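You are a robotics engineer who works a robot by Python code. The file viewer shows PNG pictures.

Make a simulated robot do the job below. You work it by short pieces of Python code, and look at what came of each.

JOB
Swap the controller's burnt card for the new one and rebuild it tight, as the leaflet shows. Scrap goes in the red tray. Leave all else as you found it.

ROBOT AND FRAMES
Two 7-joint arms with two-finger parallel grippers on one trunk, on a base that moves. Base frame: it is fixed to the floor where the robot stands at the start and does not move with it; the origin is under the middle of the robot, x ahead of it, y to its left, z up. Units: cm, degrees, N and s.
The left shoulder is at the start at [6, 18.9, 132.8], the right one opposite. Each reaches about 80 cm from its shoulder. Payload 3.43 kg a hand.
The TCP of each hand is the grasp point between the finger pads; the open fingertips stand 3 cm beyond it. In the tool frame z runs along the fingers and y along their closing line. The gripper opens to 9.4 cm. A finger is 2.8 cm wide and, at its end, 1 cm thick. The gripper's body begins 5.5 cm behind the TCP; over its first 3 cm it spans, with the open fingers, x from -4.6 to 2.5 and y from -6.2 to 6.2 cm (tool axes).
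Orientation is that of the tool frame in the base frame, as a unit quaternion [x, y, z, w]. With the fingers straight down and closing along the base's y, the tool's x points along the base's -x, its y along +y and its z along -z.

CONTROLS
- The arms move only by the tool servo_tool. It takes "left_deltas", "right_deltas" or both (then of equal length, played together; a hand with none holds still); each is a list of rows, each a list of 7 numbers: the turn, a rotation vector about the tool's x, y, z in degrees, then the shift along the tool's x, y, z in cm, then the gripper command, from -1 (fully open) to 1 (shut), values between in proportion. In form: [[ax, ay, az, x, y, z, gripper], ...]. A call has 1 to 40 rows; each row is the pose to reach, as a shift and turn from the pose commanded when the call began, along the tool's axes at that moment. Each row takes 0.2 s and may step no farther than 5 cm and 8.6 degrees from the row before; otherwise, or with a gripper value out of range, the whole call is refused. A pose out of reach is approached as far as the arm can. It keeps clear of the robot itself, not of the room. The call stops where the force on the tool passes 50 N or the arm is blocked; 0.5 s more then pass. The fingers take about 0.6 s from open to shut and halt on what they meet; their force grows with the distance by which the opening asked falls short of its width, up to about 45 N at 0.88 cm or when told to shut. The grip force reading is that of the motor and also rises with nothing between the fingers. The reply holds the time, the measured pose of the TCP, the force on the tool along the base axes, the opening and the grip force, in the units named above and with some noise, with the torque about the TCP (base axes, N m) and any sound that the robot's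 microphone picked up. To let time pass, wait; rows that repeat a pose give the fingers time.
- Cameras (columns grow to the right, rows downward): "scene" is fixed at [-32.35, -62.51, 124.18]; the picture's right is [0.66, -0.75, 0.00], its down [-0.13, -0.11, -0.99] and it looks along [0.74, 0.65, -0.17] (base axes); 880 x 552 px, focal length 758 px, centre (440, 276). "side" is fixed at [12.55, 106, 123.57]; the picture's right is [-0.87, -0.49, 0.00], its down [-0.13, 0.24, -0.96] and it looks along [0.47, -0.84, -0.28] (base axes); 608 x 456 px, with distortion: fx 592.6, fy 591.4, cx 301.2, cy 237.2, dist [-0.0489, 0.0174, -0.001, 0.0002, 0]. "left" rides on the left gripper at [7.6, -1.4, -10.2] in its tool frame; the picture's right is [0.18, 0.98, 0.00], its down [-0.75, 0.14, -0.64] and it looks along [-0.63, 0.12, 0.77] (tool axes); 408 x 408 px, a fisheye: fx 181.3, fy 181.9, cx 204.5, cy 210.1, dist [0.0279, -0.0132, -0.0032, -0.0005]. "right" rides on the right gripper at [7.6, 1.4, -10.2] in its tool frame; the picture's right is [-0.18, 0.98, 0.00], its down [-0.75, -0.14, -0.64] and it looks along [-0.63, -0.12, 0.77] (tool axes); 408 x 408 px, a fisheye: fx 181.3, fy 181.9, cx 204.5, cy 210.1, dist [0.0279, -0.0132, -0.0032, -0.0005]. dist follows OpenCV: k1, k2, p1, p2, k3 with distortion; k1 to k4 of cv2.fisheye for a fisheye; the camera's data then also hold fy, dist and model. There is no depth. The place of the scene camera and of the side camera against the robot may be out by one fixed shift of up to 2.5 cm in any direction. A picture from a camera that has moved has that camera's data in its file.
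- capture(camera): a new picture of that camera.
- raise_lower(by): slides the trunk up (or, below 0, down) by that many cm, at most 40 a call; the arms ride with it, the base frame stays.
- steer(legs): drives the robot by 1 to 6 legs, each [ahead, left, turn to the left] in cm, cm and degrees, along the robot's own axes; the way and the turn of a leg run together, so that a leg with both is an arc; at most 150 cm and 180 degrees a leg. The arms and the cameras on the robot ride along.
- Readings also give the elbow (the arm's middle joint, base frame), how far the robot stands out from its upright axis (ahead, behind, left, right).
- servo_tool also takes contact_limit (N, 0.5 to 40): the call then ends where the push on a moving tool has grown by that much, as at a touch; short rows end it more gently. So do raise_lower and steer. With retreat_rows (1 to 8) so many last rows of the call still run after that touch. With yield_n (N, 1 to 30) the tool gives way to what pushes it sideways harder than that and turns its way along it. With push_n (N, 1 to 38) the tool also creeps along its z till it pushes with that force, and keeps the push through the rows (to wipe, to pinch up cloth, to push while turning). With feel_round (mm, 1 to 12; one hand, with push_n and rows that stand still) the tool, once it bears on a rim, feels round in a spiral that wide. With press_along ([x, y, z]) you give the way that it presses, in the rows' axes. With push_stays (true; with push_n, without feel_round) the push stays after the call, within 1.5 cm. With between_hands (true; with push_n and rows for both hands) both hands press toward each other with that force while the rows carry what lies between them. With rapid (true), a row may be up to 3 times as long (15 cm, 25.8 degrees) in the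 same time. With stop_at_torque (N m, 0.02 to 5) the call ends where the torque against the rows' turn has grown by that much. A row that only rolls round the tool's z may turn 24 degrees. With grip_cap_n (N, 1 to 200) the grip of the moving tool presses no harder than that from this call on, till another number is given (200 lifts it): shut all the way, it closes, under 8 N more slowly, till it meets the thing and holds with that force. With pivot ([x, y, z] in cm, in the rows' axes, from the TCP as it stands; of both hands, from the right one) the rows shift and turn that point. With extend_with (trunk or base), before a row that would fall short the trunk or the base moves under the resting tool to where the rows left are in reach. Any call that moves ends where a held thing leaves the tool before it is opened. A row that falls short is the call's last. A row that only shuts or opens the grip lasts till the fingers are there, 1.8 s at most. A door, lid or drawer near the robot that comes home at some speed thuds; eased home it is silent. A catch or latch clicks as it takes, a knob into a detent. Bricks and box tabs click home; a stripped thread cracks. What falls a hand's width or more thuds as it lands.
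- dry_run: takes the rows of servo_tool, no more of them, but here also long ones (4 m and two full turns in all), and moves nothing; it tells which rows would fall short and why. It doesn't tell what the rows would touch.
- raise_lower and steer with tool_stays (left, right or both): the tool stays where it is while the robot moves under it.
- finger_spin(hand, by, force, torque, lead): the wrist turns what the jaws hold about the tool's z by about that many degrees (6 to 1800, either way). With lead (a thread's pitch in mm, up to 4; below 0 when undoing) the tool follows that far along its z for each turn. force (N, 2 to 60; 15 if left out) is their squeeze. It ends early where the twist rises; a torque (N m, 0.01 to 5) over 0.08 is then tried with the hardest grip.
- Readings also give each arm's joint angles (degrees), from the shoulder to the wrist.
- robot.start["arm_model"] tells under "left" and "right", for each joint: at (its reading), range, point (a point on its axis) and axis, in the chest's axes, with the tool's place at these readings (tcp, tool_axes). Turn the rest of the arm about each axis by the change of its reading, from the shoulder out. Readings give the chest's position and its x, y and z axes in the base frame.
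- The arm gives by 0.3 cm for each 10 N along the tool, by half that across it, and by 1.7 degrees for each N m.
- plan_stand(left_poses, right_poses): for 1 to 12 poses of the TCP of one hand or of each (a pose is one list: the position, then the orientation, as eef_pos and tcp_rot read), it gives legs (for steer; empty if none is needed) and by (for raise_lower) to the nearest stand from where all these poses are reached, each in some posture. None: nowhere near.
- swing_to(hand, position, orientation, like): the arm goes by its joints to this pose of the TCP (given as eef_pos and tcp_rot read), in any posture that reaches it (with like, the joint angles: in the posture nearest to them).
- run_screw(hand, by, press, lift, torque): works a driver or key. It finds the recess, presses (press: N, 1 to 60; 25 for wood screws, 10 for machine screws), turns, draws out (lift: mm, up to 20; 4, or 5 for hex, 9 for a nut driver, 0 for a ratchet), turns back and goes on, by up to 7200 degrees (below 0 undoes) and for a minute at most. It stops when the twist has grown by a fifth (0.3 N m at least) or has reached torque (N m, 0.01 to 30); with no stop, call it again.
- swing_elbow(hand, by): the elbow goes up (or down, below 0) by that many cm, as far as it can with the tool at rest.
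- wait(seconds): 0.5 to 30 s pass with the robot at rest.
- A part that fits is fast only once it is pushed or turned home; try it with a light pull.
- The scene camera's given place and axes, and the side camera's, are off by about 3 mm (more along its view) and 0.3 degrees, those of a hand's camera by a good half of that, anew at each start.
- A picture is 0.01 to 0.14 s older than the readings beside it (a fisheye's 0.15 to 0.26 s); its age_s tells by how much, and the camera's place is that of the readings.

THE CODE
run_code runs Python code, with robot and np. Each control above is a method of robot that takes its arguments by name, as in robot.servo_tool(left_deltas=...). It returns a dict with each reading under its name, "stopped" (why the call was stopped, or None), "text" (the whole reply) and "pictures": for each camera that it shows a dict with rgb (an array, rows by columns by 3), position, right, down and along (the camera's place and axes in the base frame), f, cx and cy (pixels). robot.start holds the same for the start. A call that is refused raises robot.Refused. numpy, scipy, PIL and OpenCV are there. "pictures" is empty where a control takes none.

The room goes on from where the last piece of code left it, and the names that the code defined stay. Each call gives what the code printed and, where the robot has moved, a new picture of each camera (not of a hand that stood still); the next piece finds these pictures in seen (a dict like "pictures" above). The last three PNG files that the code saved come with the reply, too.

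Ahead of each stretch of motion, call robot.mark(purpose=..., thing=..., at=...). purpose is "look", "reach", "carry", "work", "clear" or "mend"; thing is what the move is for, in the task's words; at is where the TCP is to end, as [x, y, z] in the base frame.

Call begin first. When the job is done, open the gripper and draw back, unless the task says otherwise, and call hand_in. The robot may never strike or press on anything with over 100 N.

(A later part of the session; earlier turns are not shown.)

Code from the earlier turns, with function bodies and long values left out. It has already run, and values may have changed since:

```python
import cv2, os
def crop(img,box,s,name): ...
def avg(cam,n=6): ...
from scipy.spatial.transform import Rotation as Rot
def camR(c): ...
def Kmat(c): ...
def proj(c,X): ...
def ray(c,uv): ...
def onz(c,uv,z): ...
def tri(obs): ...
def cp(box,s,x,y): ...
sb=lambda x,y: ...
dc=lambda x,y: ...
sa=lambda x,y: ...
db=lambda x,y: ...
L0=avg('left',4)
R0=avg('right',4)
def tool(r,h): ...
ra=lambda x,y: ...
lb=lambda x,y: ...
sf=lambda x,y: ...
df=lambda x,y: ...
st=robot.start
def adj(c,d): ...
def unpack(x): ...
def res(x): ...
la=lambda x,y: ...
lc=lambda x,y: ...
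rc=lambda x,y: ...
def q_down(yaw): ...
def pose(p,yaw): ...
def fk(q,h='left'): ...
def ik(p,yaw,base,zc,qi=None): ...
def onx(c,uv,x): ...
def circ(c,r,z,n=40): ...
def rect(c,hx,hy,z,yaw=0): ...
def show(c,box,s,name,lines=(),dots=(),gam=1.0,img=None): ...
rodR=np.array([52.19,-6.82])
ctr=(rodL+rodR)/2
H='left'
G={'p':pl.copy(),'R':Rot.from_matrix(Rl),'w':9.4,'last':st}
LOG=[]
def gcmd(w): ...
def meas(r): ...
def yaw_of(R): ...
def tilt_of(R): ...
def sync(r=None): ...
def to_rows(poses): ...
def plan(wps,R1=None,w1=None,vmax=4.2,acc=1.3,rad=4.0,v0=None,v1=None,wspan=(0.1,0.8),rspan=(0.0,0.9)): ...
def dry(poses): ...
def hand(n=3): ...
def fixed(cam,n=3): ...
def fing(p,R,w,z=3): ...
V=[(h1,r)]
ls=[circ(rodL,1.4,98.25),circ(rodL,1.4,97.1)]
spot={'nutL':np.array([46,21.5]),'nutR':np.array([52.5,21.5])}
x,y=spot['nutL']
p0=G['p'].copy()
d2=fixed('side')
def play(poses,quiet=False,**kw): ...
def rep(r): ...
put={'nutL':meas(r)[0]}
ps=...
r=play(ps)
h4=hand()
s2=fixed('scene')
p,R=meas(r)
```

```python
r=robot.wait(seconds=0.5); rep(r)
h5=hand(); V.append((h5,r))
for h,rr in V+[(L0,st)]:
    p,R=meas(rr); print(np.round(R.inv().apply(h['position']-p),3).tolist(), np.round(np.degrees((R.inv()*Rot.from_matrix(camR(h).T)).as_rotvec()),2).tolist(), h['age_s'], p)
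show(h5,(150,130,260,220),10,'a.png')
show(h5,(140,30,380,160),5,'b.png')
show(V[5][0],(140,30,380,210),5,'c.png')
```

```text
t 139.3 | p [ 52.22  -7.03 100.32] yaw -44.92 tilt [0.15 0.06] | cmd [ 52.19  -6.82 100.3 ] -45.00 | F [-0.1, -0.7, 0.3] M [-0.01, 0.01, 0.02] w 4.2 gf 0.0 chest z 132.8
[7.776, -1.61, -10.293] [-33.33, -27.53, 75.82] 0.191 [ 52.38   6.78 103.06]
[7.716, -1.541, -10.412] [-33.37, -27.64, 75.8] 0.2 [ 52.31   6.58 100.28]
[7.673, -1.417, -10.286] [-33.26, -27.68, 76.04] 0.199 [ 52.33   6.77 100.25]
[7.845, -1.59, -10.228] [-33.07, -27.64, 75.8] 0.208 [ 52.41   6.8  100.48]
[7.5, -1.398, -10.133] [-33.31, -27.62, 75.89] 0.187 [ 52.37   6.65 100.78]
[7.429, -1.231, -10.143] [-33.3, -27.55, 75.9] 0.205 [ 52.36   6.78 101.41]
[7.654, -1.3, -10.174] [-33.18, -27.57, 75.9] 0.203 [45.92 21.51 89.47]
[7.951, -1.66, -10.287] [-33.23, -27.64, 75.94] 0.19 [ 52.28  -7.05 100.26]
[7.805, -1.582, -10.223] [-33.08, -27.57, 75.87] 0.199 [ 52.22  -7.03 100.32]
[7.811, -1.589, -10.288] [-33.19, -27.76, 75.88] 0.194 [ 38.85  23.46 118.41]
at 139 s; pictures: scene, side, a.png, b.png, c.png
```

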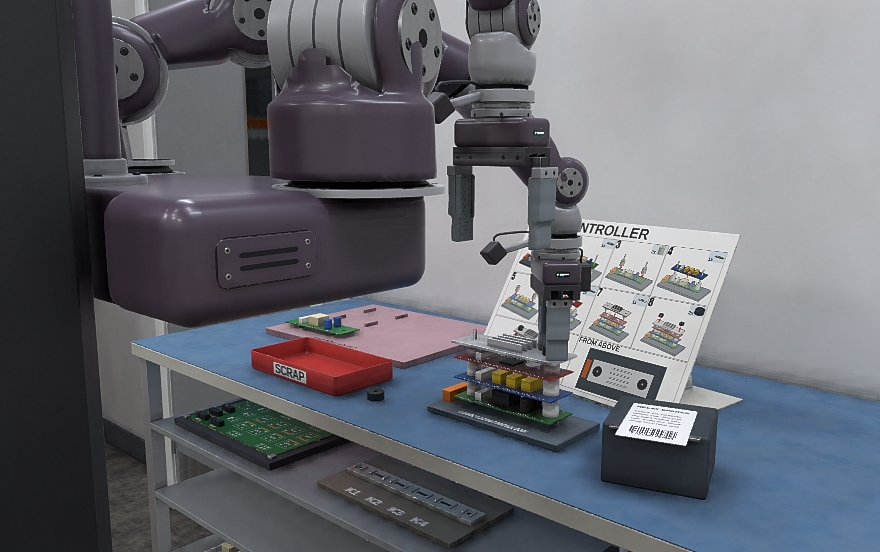

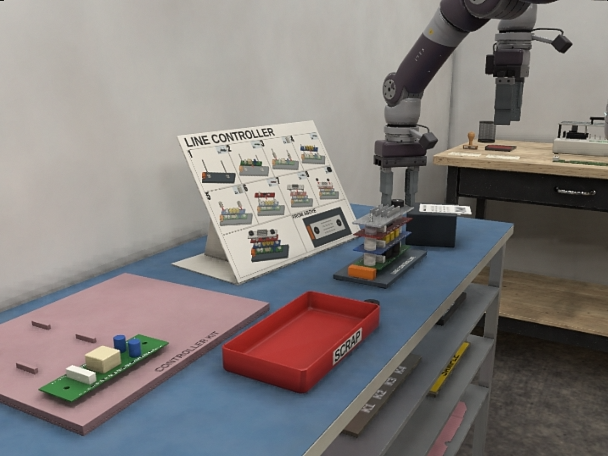

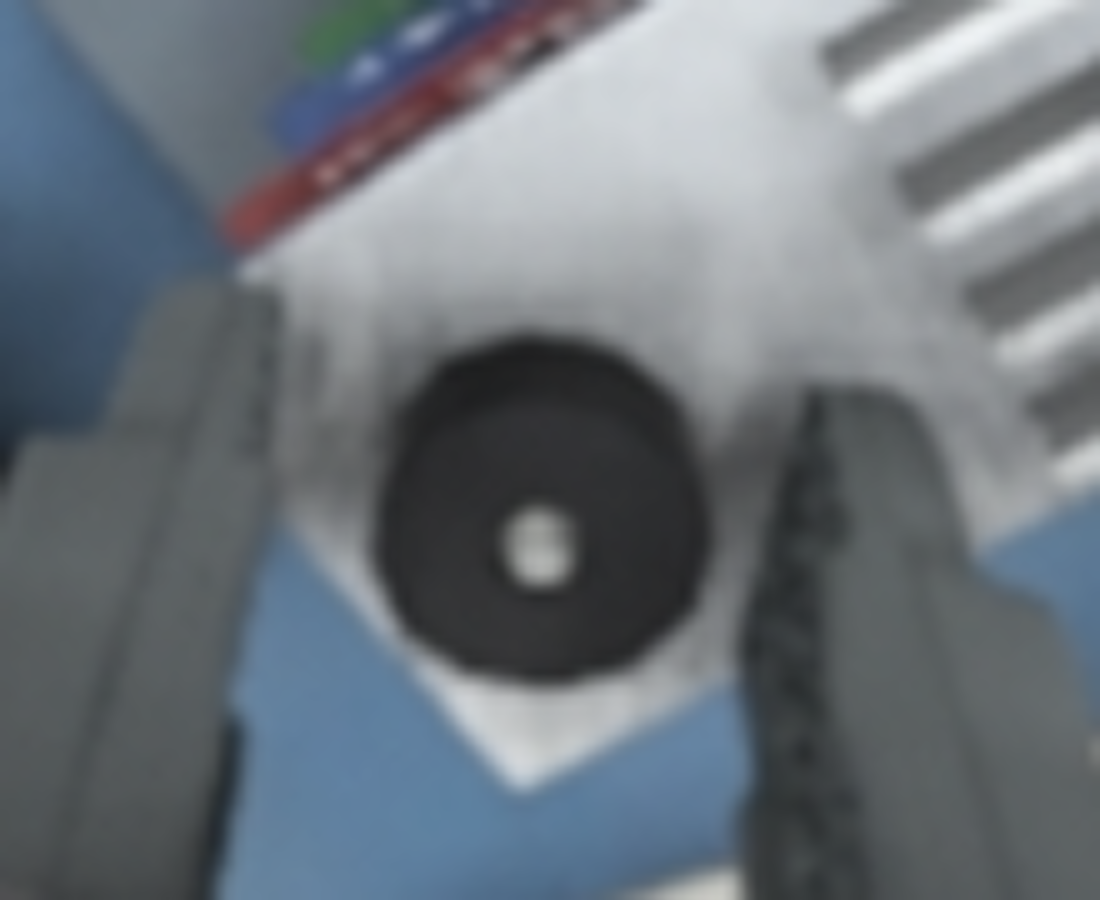

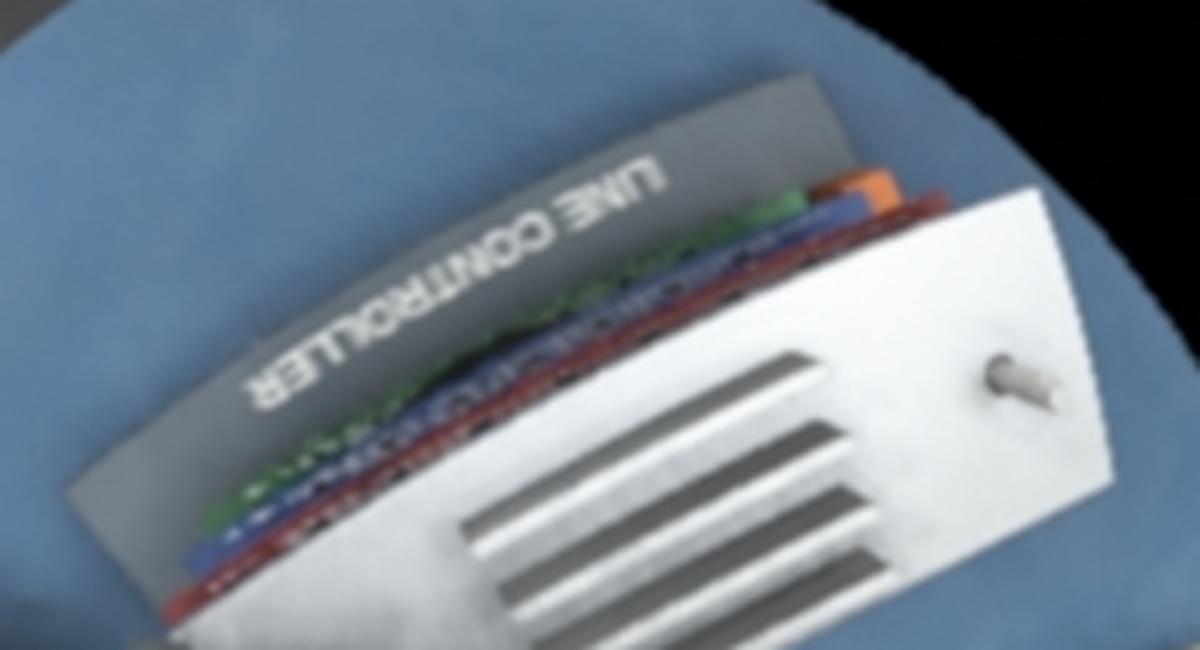

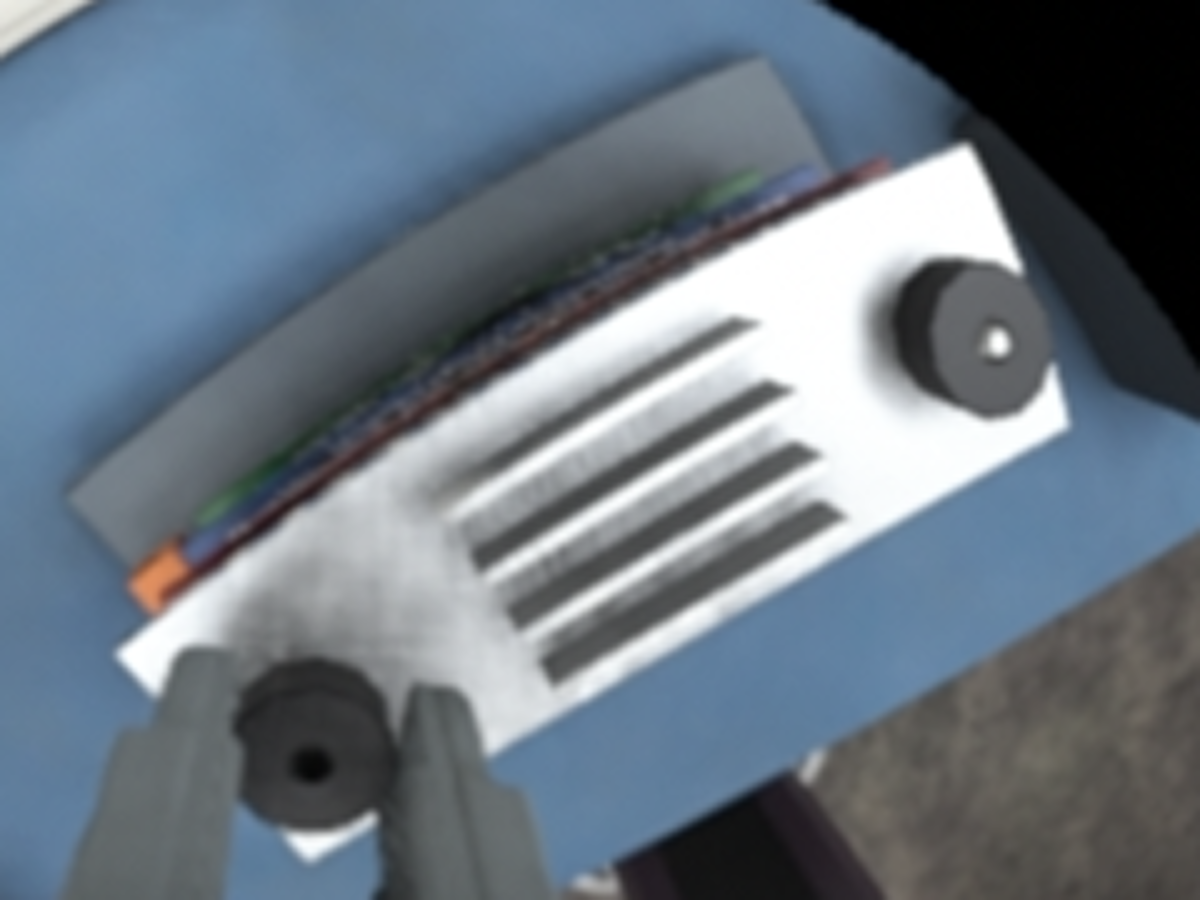

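```python
for rr in [st]+LOG:
    if 'left' in rr['pictures']:
        h=rr['pictures']['left']; p,R=meas(rr)
        print('%.1f'%rr['clock'],np.round(R.inv().apply(h['position']-p),3).tolist(), np.round(np.degrees((R.inv()*Rot.from_matrix(camR(h).T)).as_rotvec()),2).tolist(), p, '%.0f'%yaw_of(R), h['position'], 'world off',h['position']-p-R.apply([7.6,-1.4,-10.2]))
print([h['position'] for h,rr in V])
print(os.listdir('pics')[:10])
```

```text
0.0 [7.811, -1.589, -10.288] [-33.19, -27.76, 75.88] [ 38.85  23.46 118.41] 0 [ 31.06  21.85 128.71] world off [-0.21 -0.19  0.09]
[array([ 45.71,  11.12, 113.34]), array([ 45.77,  10.91, 110.71]), array([ 45.82,  11.18, 110.49]), array([ 45.27,  10.47, 110.69]), array([ 58.38,   2.12, 110.99]), array([ 58.18,   2.19, 111.64]), array([47.27, 13.86, 99.64]), array([ 45.47,  -2.63, 110.55]), array([ 45.55,  -2.65, 110.53])]
['001_scene.png', '090_side.json', '092_side.json', '123_left.png', '100_scene.json', '093_right.json', '065_left.png', '053_scene.png', '032_left.json', '001_right.png']
at 139 s; pictures: none, as the robot has not moved
```

```python
robot.mark(purpose='work',thing='undo right thumb nut',at=[rodR[0],rodR[1],101.3])
r=robot.finger_spin(hand='left',by=-1800,force=15,lead=-1.0,torque=0.3); sync(r); rep(r)
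G['w']=r['left_grip_width']
h4=hand(); V.append((h4,r)); s2=fixed('scene'); d2=fixed('side'); p,R=meas(r)
ls=[circ(rodR,1.4,98.25),circ(rodR,1.4,97.1)]
show(s2,(510,310,590,380),11,'a.png',ls)
show(d2,(350,175,430,235),12,'b.png',ls)
show(h4,(150,130,260,220),10,'c.png')
```

```text
t 212.5 | p [ 52.37  -6.78 100.59] yaw 116.40 tilt [-0.16 -0.04] | cmd [ 52.37  -6.78 100.59] 116.40 | F [-0.5, -0.5, -1.2] M [0.01, -0.03, -0.01] w 4.22 gf 0.0 chest z 132.8
    ['fingers rolled: -1060.0', 'strokes: 7']
at 213 s; pictures: scene, left, side, a.png, b.png, c.png
```

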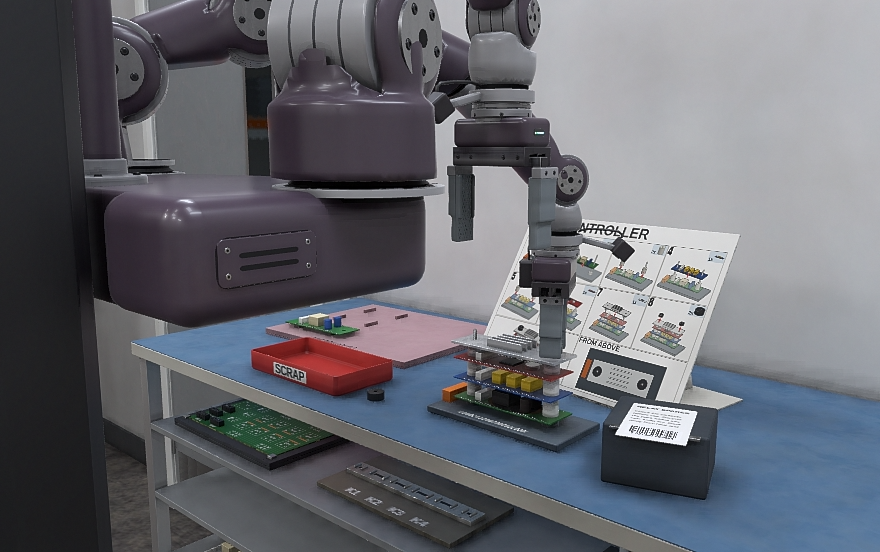

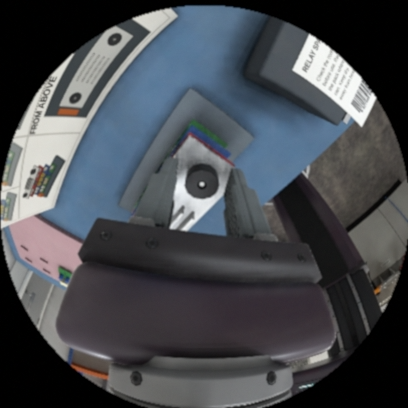

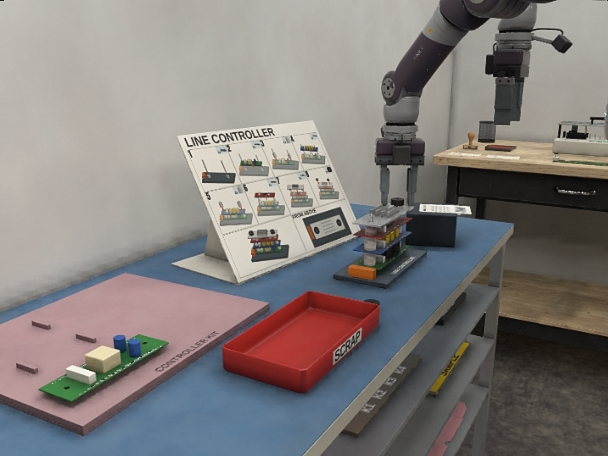

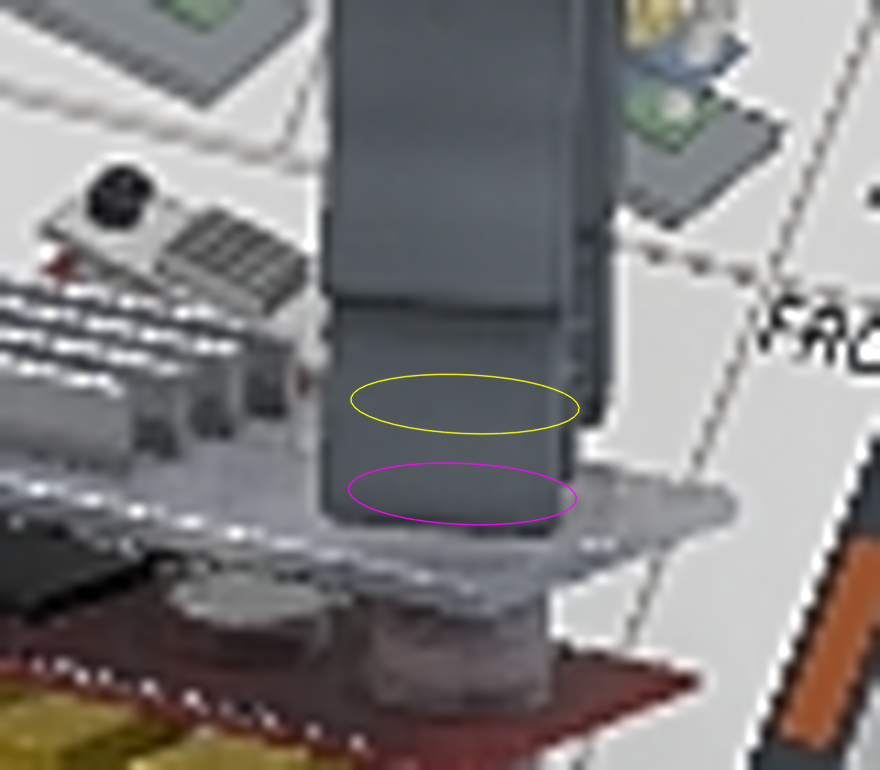

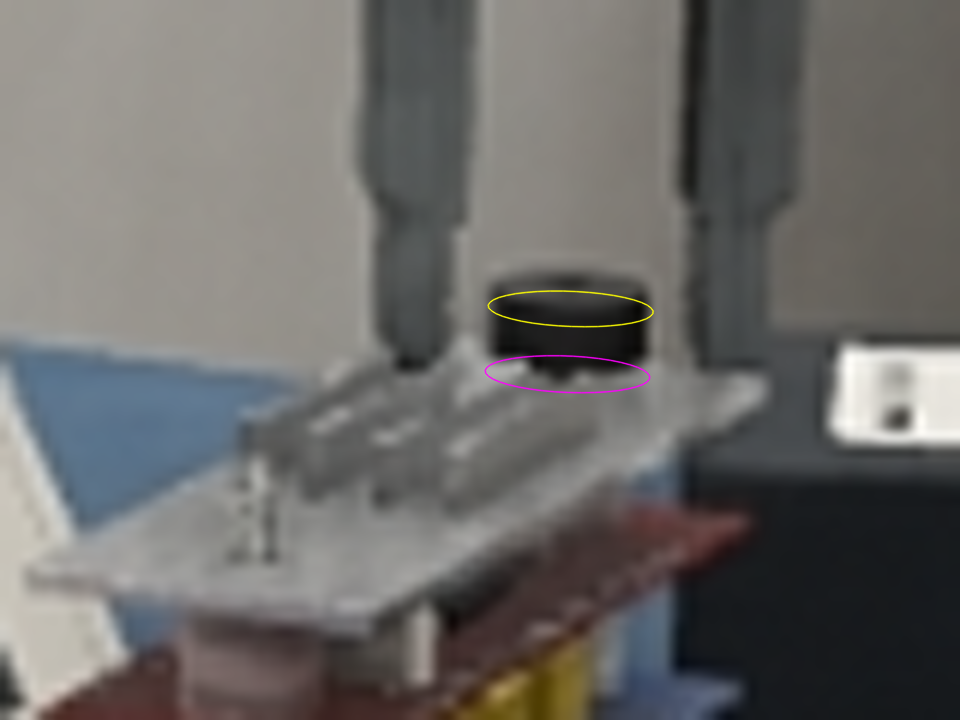

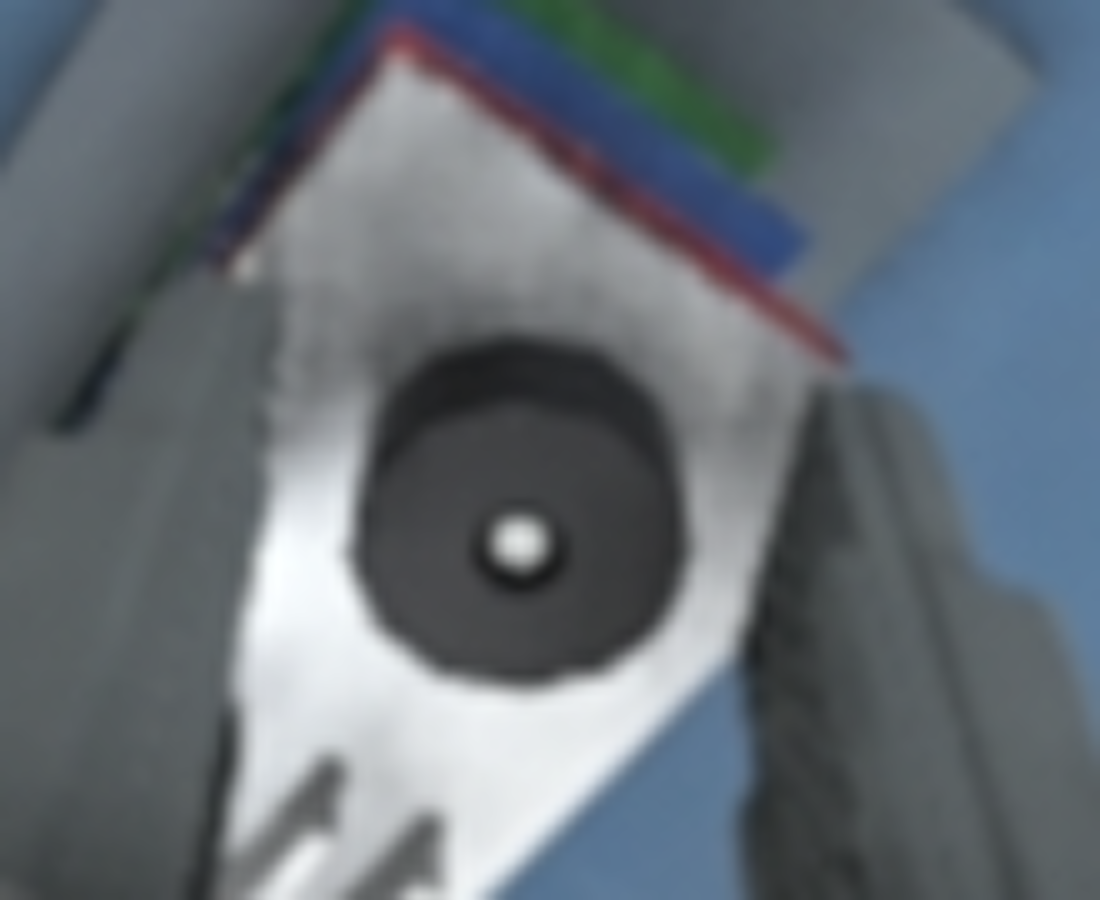

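```python
r=robot.finger_spin(hand='left',by=-1080,force=15,lead=-1.0); sync(r); rep(r)
G['w']=r['left_grip_width']
h4=hand(); V.append((h4,r)); s2=fixed('scene'); d2=fixed('side'); p,R=meas(r)
show(s2,(510,310,590,380),11,'a.png',ls)
show(d2,(350,175,430,235),12,'b.png',ls)
show(h4,(150,130,260,220),10,'c.png')
```

```text
t 253.4 | p [ 52.24  -6.8  101.14] yaw 116.91 tilt [-0.34 -0.33] | cmd [ 52.24  -6.8  101.14] 116.91 | F [0.3, 0.4, -0.3] M [0.0, 0.02, -0.01] w 2.71 gf 12.9 chest z 132.8
    ['fingers rolled: -540.0', 'strokes: 4', 'stopped: it has come off its thread and is still held']
at 253 s; pictures: scene, left, side, a.png, b.png, c.png
```

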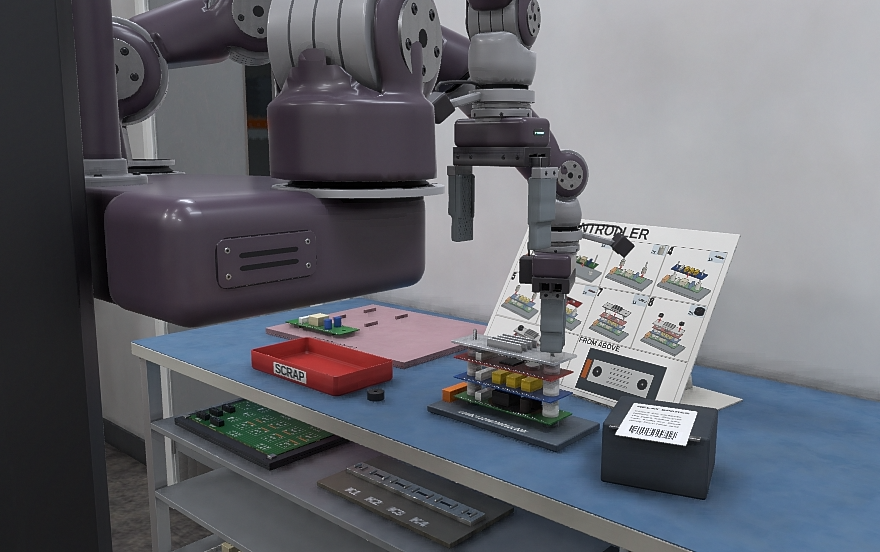

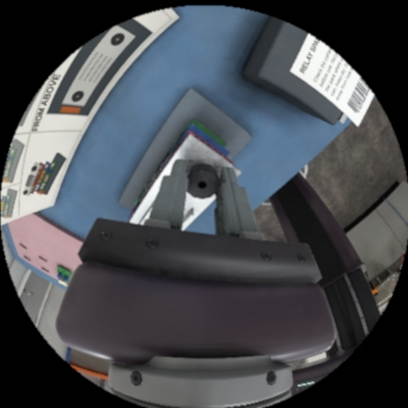

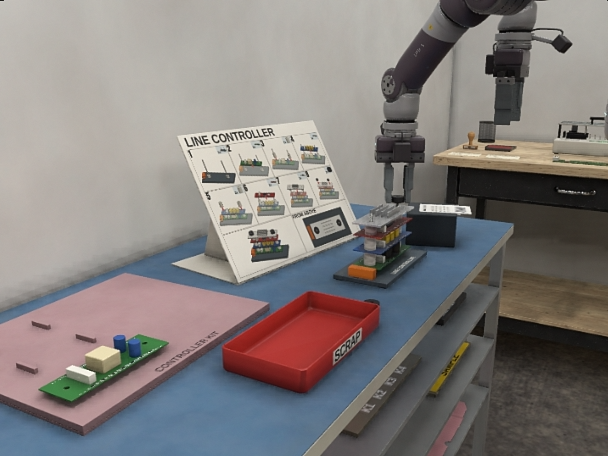

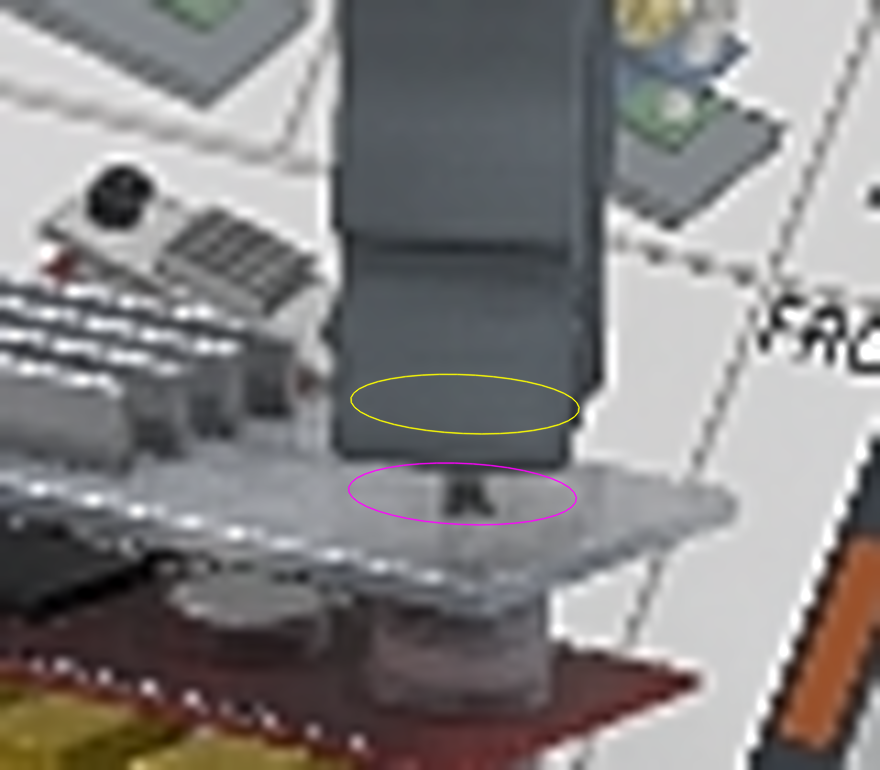

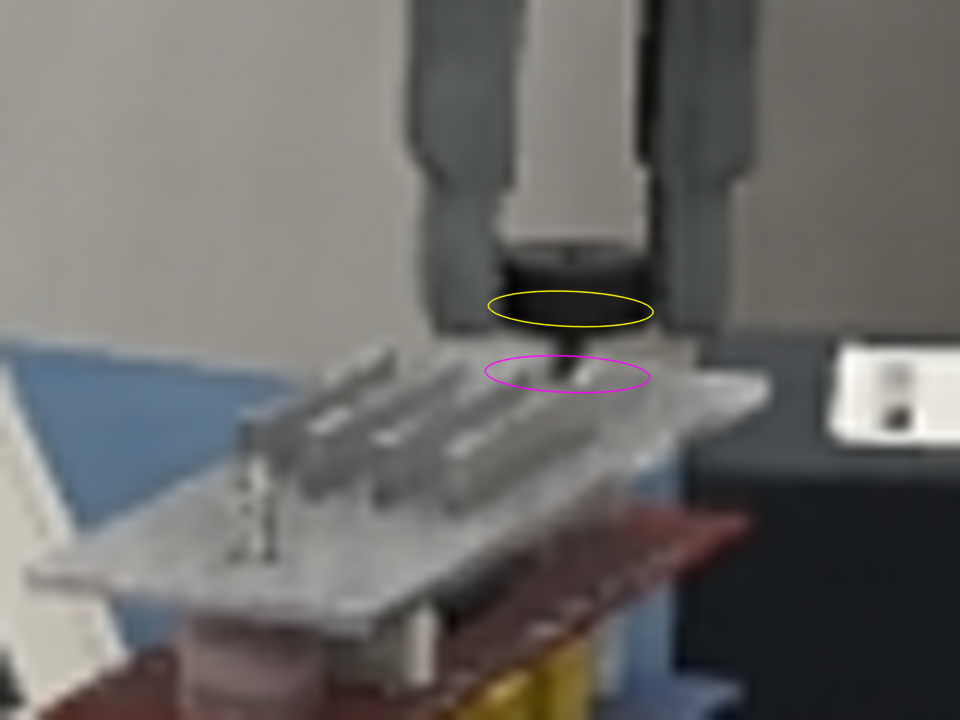

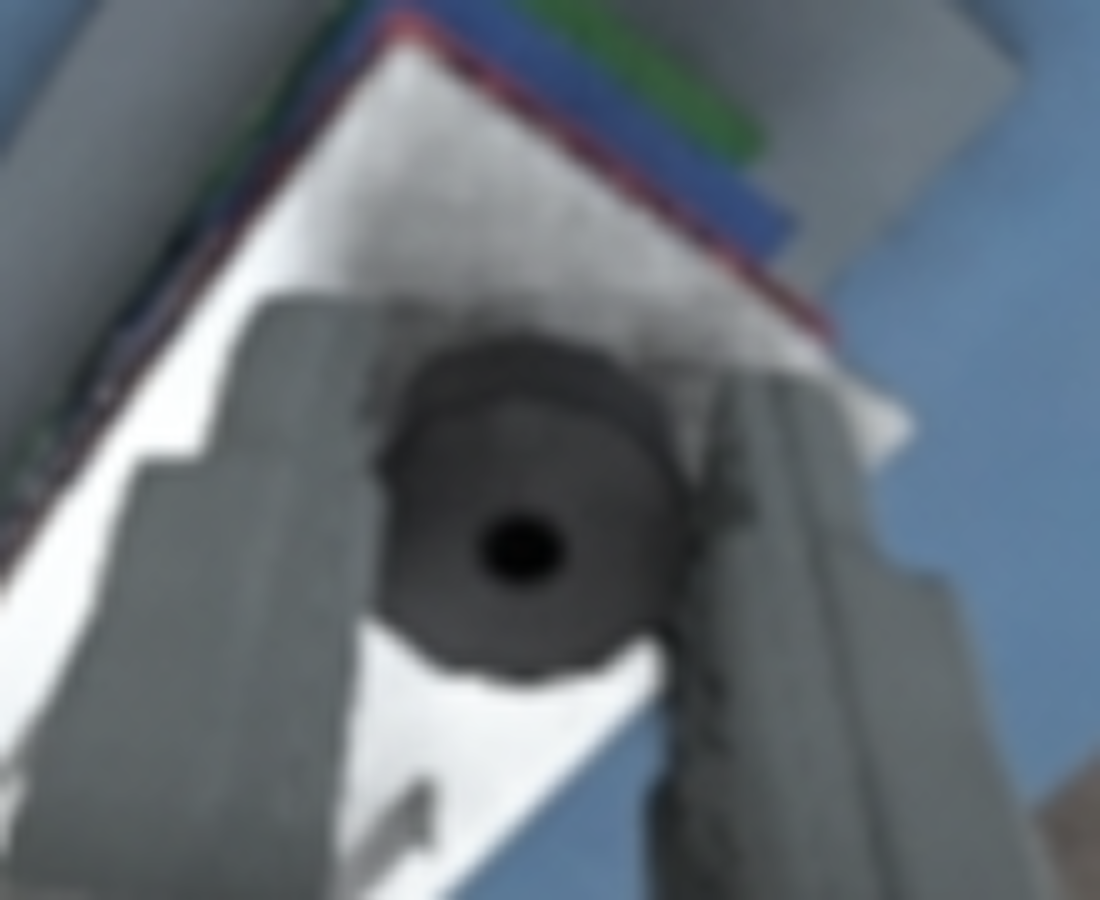

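```python
G['w']=0.0
x,y=spot['nutR']
robot.mark(purpose='carry',thing='right thumb nut',at=[x,y,89.3])
p0=G['p'].copy()
ps=plan([[p0[0],p0[1],104.8],[x,y,104],[x,y,90.1]],q_down(90),0.0,rad=[1.8,6],v0=(1.0,0.7),rspan=(0.15,0.85))
r=play(ps,grip_cap_n=15)
r=play([(np.array([x,y,90.1-0.2*k]),q_down(90),0.0) for k in range(1,8)],contact_limit=2.5)
put['nutR']=meas(r)[0]
if r['stopped'] and abs(put['nutR'][2]-89.3)<0.35:
    robot.mark(purpose='clear',thing='right thumb nut',at=[42,30,110])
    r=play([(G['p'],G['R'],4.2)])
    ps=plan([[x,y,100],[42,30,110]],q_down(0),7.4,rad=6,wspan=(0.3,0.9),rspan=(0.1,1.0))
    r=play(ps)
```

```text
t 257.5 | p [52.57 21.28 90.19] yaw 90.16 tilt [ 0. -0.] | cmd [52.5 21.5 90.1] 90.00 | F [-0.7, 0.5, 0.1] M [0.01, 0.02, 0.01] w 2.71 gf 13.1 chest z 132.85
t 259.3 | p [52.68 21.4  89.14] yaw 90.16 tilt [ 0. -0.] | cmd [52.5  21.5  89.14] 90.00 | F [0.4, 0.3, -1.2] M [0.01, 0.01, 0.03] w 2.71 gf 13.0 chest z 132.85
    ["stopped in row 7 (left hand): the force on the tool changed by as much as was asked; the commanded pose now lies on the row's line, as far along as the tool got"]
t 259.9 | p [52.7  21.37 89.13] yaw 90.16 tilt [ 0. -0.] | cmd [52.5  21.5  89.14] 90.00 | F [-0.4, 0.5, -0.3] M [-0.01, -0.01, -0.01] w 4.25 gf 0.0 chest z 132.85
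t 264.0 | p [ 41.89  30.12 110.01] yaw 0.23 tilt [ 0.23 -0.23] | cmd [ 42.  30. 110.] -0.00 | F [-0.6, 0.1, 0.5] M [-0.01, 0.02, 0.0] w 7.43 gf 0.0 chest z 132.75
at 264 s; pictures: scene, left, side
```

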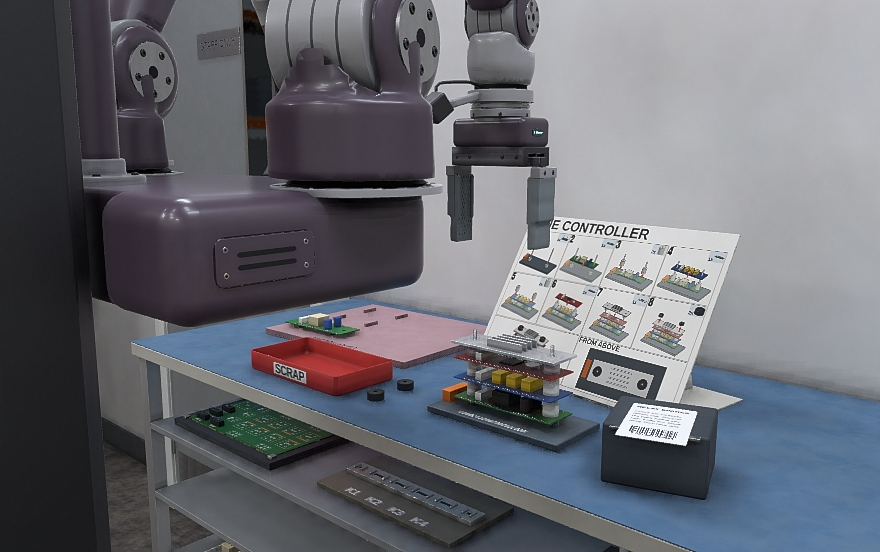

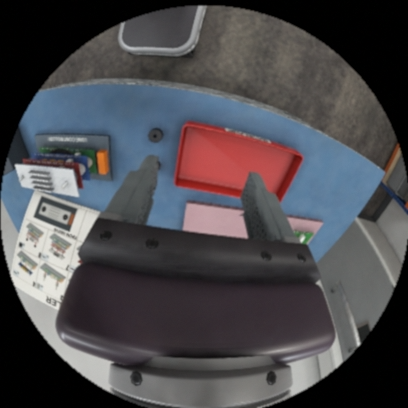

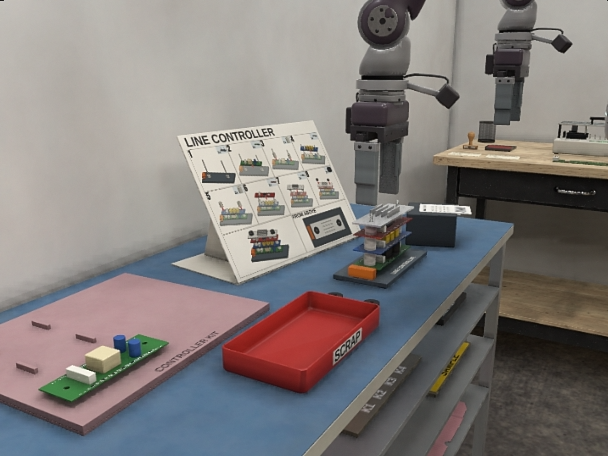

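```python
V.append((hand(),r)); S1=fixed('scene',4); D1=fixed('side',4)
robot.mark(purpose='reach',thing='controller cover (stand that reaches the controller, the tray and the mat)',at=[43.5,6.5,110])
r=robot.steer(legs=[[0,0,-90]]); sync(r); rep(r)
def basepose(r):
    ax=np.array(r['chest axes']); return np.array(r['chest position'][:2]), np.degrees(np.arctan2(ax[0][1],ax[0][0]))
b,hd=basepose(r); print(b,hd,r['robot x, y, heading'],r['stands out'])
if not r['stopped']:
    d=np.array([12.6,48.5])-b; c,s=np.cos(np.radians(hd)),np.sin(np.radians(hd))
    leg=[float(c*d[0]+s*d[1]),float(-s*d[0]+c*d[1]),0.0]; print(leg)
    r=robot.steer(legs=[leg]); sync(r); rep(r)
    print(basepose(r),r['robot x, y, heading'],r['stands out'])
```

```text
t 268.1 | p [ 29.57 -42.32 109.93] yaw -90.81 tilt [-0.08  0.08] | cmd [ 29.57 -42.32 109.93] -90.81 | F [-0.8, -0.4, 0.3] M [0.02, 0.02, 0.02] w 7.43 gf 0.2 chest z 132.81
[ 0.03 -0.2 ] -90.664667694648 [0.3, 0.14, -90.9] [47.1, 23.8, 35.3, 26.8]
[-48.84253990983139, 12.004215724341517, 0.0]
t 271.6 | p [ 42.13   6.27 110.14] yaw -90.73 tilt [-0.24 -0.08] | cmd [ 42.13   6.27 110.14] -90.73 | F [-1.1, 0.1, 0.5] M [-0.02, 0.02, -0.02] w 7.43 gf 0.1 chest z 132.75
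(array([12.44, 48.4 ]), np.float64(-90.56148066482085)) [12.63, 48.65, -90.4] [46.9, 24.3, 35.3, 26.8]
at 272 s; pictures: scene, right, left, side
```

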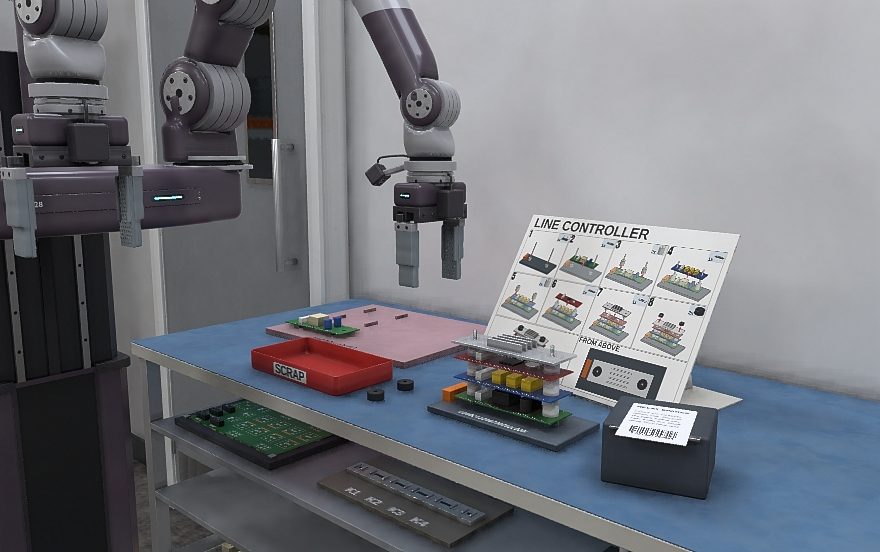

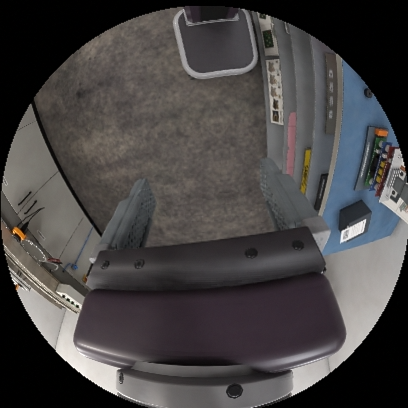

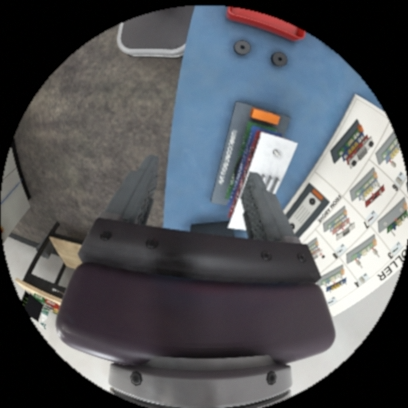

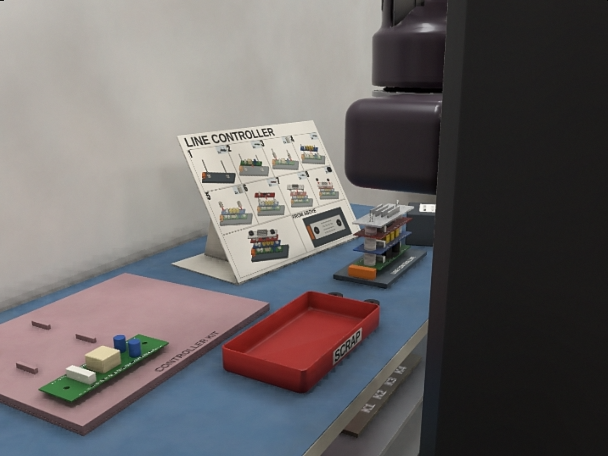

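```python
V.append((hand(),r))
Y0=-91.0
def dryp(pl_,yaw=Y0):
    rr=robot.dry_run(left_deltas=to_rows([(np.array(p,float),q_down(yaw),7.0) for p in pl_])); print(pl_[-1],rr['text'])
dryp([[52.2,-6.8,105],[52.2,-6.8,91.5]])
dryp([[52.3,0,104],[66,40,100],[75.8,59.4,95],[75.8,59.4,90.2]])
dryp([[52.3,0,104],[66,40,100],[85.0,57.5,95],[85.0,57.5,90.2]])
dryp([[52.3,0,104],[66,40,100],[85.7,59.5,95],[85.7,59.5,90.2]])
dryp([[52.3,0,104],[52,25,100],[49,38,96],[49,38,89.3]])
dryp([[46,21.5,100],[46,21.5,89.3]])
for p in ([52.2,-6.8,105],[52.2,-6.8,91.5],[85,57.5,90.2],[85.7,59.5,90.2]): print(p,*ik(p,Y0,(12.44,48.4,-90.56),132.8))
```

```text
[52.2, -6.8, 91.5] every row is in reach
[75.8, 59.4, 90.2] every row is in reach
[85.0, 57.5, 90.2] left hand would fall short: row 4 (row 4: joint 6 at its end (1 is at the shoulder); short by 2.3 cm and 0.0 degrees; the last pose is in reach with the trunk moved by -5.0 cm; with extend_with the robot looks for a place from which the rows are in reach)
[85.7, 59.5, 90.2] left hand would fall short: row 3, 4 (row 3: joint 6 at its end (1 is at the shoulder); short by 1.0 cm and 0.0 degrees; no clear posture reaches the last pose from here; it does with the base 0.0 cm ahead and 10.0 to the left; it does with the tool turned by [21.0, -22.0, 0.0] degrees about the base axes; with extend_with the robot looks for a place from which the rows are in reach)
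[49, 38, 89.3] every row is in reach
[46, 21.5, 89.3] every row is in reach
[52.2, -6.8, 105] [ 23.66  69.75  -0.91  62.86  -0.01  48.36 -24.09] 0.001799269405446959
[52.2, -6.8, 91.5] [ 23.66  93.73  -4.15  45.03  -0.01  45.45 -24.09] 0.003748148791755498
[85, 57.5, 90.2] [ 106.28  106.95  -12.26   29.94   -0.08   55.   -106.67] 0.8966804896704222
[85.7, 59.5, 90.2] [ 108.02  106.77  -12.28   29.73   -0.08   55.   -108.41] 1.9896976731261629
at 272 s; pictures: scene, side
```

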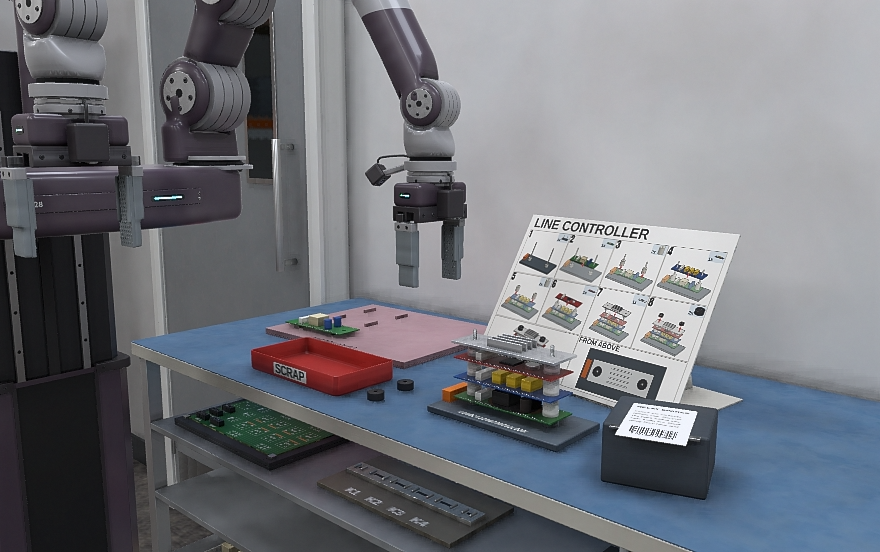

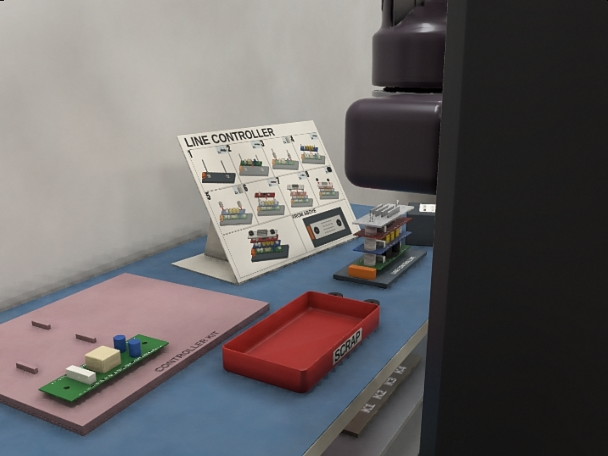

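```python
R1=avg('right',4)
show(R1,(190,0,330,130),8,'a.png',[np.linspace([36.3,70,86],[35.4,0,86],30),np.linspace([37.8,70,15],[36.9,0,15],30),np.linspace([32.8,70,21],[32.6,26,21],30)],gam=0.7)
for b_ in [(12.44,48.4),(14.2,48.4),(14.2,49.4),(14.6,49.2)]:
  for zc in (132.8,130,128):
    print(b_,zc,[ (round(ik(p,Y0,(*b_,-90.56),zc)[0][5],1)) for p in ([52.2,-6.8,104],[52.2,-6.8,91.5],[85,57.5,90.3],[85,57.5,93])])
```

```text
(12.44, 48.4) 132.8 [np.float64(47.7), np.float64(45.4), np.float64(55.0), np.float64(55.0)]
(12.44, 48.4) 130 [np.float64(49.7), np.float64(44.6), np.float64(55.0), np.float64(54.2)]
(12.44, 48.4) 128 [np.float64(51.4), np.float64(44.6), np.float64(54.6), np.float64(53.5)]
(14.2, 48.4) 132.8 [np.float64(46.0), np.float64(42.9), np.float64(49.8), np.float64(47.6)]
(14.2, 48.4) 130 [np.float64(48.1), np.float64(42.4), np.float64(47.6), np.float64(47.0)]
(14.2, 48.4) 128 [np.float64(49.8), np.float64(42.6), np.float64(47.1), np.float64(47.1)]
(14.2, 49.4) 132.8 [np.float64(48.4), np.float64(46.6), np.float64(48.3), np.float64(46.5)]
(14.2, 49.4) 130 [np.float64(50.4), np.float64(45.6), np.float64(46.5), np.float64(46.1)]
(14.2, 49.4) 128 [np.float64(52.0), np.float64(45.5), np.float64(46.1), np.float64(46.3)]
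(14.6, 49.2) 132.8 [np.float64(47.5), np.float64(45.2), np.float64(46.7), np.float64(45.3)]
(14.6, 49.2) 130 [np.float64(49.5), np.float64(44.4), np.float64(45.2), np.float64(45.0)]
(14.6, 49.2) 128 [np.float64(51.2), np.float64(44.4), np.float64(44.9), np.float64(45.2)]
at 272 s; pictures: a.png
```

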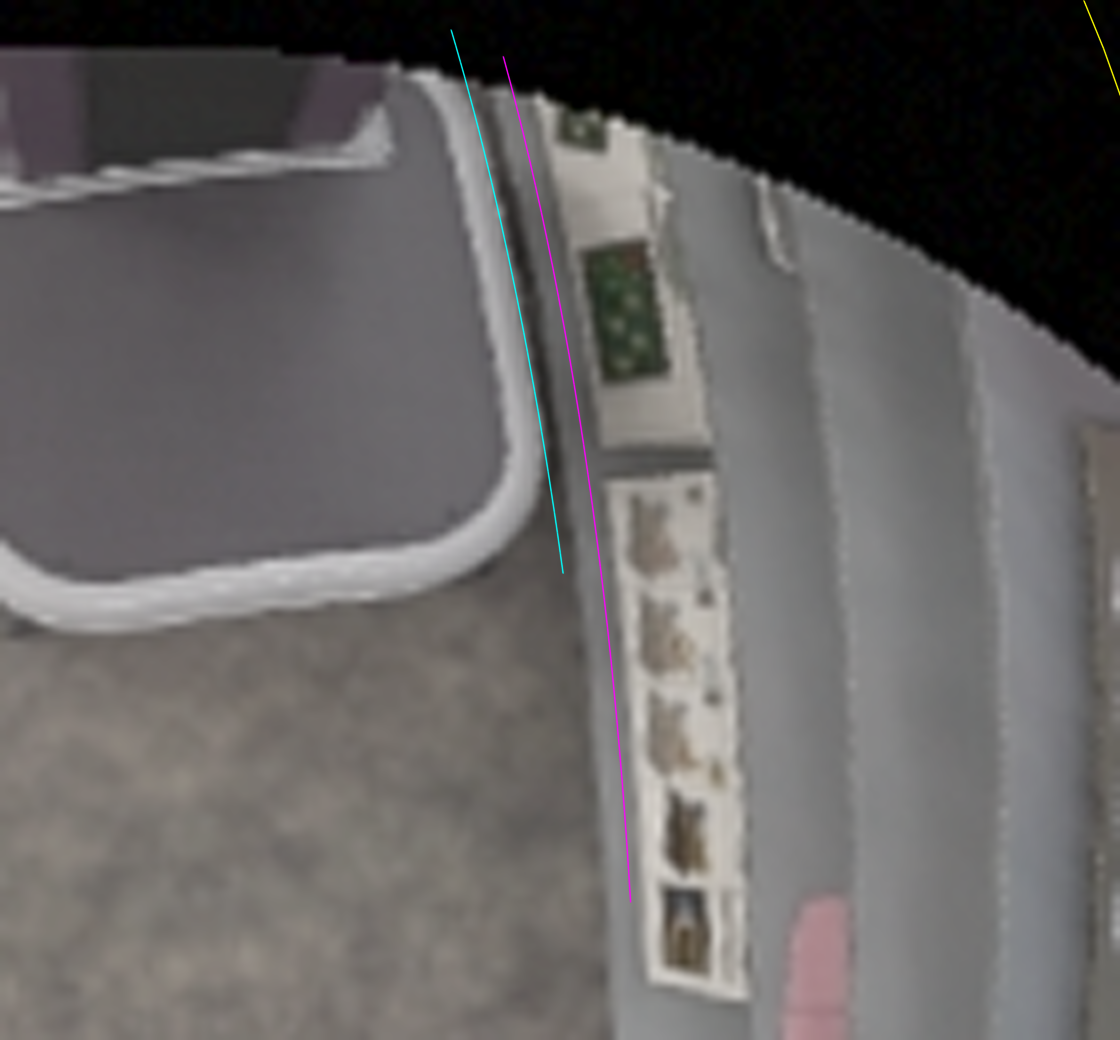

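```python
r1=lambda x,y:cp((190,0),8,x,y)
for z in (5,10,15,20,25,30):
    print(z,'shelf R1',onz(R1,r1(610,950),z)[:2],onz(R1,r1(555,400),z)[:2],'R0',onz(R0,rc(620,402),z)[:2],onz(R0,rc(900,380),z)[:2],'| base R1',onz(R1,r1(540,460),z)[:2],onz(R1,r1(500,240),z)[:2])
lk=lambda x,y:cp((100,0),3.5,x,y)
for z in (5,10,15,20,25,30): print(z,'base left edge L0',onz(L0,lk(385,150),z)[:2],'R0',onz(R0,rc(790,220),z)[:2],'right edge',onz(R0,rc(470,190),z)[:2],onz(L0,lk(117,150),z)[:2])
```

```text
5 shelf R1 [37.87 -6.17] [38.81 41.26] R0 [37.92 -6.58] [38.37 40.65] | base R1 [36.76 36.1 ] [36.98 55.76]
10 shelf R1 [36.4  -4.96] [37.3  40.54] R0 [37.4  -6.75] [37.83 38.55] | base R1 [35.34 35.59] [35.55 54.45]
15 shelf R1 [34.93 -3.75] [35.79 39.82] R0 [36.88 -6.92] [37.3  36.46] | base R1 [33.91 35.08] [34.11 53.15]
20 shelf R1 [33.45 -2.54] [34.28 39.1 ] R0 [36.37 -7.09] [36.77 34.37] | base R1 [32.48 34.57] [32.68 51.84]
25 shelf R1 [31.98 -1.33] [32.77 38.38] R0 [35.85 -7.26] [36.23 32.28] | base R1 [31.06 34.06] [31.24 50.53]
30 shelf R1 [30.51 -0.12] [31.26 37.66] R0 [35.34 -7.43] [35.7  30.18] | base R1 [29.63 33.55] [29.81 49.22]
5 base left edge L0 [ 3.99 19.79] R0 [10.46 24.8 ] right edge [ -1.75 -22.38] [  7.41 -28.02]
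10 base left edge L0 [ 5.08 19.87] R0 [11.06 23.35] right edge [ -0.65 -21.91] [  8.37 -26.  ]
15 base left edge L0 [ 6.18 19.96] R0 [11.66 21.9 ] right edge [  0.45 -21.43] [  9.32 -23.99]
20 base left edge L0 [ 7.27 20.04] R0 [12.26 20.46] right edge [  1.55 -20.96] [ 10.28 -21.97]
25 base left edge L0 [ 8.37 20.12] R0 [12.87 19.01] right edge [  2.65 -20.49] [ 11.23 -19.96]
30 base left edge L0 [ 9.46 20.21] R0 [13.47 17.56] right edge [  3.74 -20.02] [ 12.19 -17.94]
at 272 s; pictures: none, as the robot has not moved
```

```python
robot.mark(purpose='reach',thing='controller cover',at=[52.3,0,99.0])
r=robot.steer(legs=[[-0.5,2.2,0]]); sync(r); rep(r); print(basepose(r))
BASE=(*basepose(r)[0],basepose(r)[1])
dryp([[52.3,0,104],[66,40,100],[85.4,58.5,95],[85.4,58.5,90.2]])
dryp([[52.3,0,104],[52,25,100],[49,38,96],[49,38,89.3]])
if not r['stopped']:
    ps=plan([[ctr[0],ctr[1],106.5],[ctr[0],ctr[1],102.5]],q_down(Y0),7.4,rad=3)
    r=play(ps)
    h6=hand(); V.append((h6,r))
    show(h6,(120,50,300,250),6,'a.png')
```

```text
t 273.0 | p [ 44.52   6.83 110.02] yaw -90.65 tilt [-0.33 -0.16] | cmd [ 44.52   6.83 110.02] -90.65 | F [0.4, -0.8, 0.7] M [0.04, -0.01, -0.01] w 7.43 gf 0.1 chest z 132.84
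(array([14.87, 48.98]), np.float64(-90.56148066482085))
[85.4, 58.5, 90.2] every row is in reach
[49, 38, 89.3] every row is in reach
t 274.7 | p [ 52.25  -0.02 102.62] yaw -91.13 tilt [0.   0.32] | cmd [ 52.3   -0.02 102.5 ] -91.00 | F [-0.4, -0.3, 1.1] M [0.01, 0.02, 0.02] w 7.43 gf 0.0 chest z 132.82
at 275 s; pictures: scene, right, left, side, a.png
```

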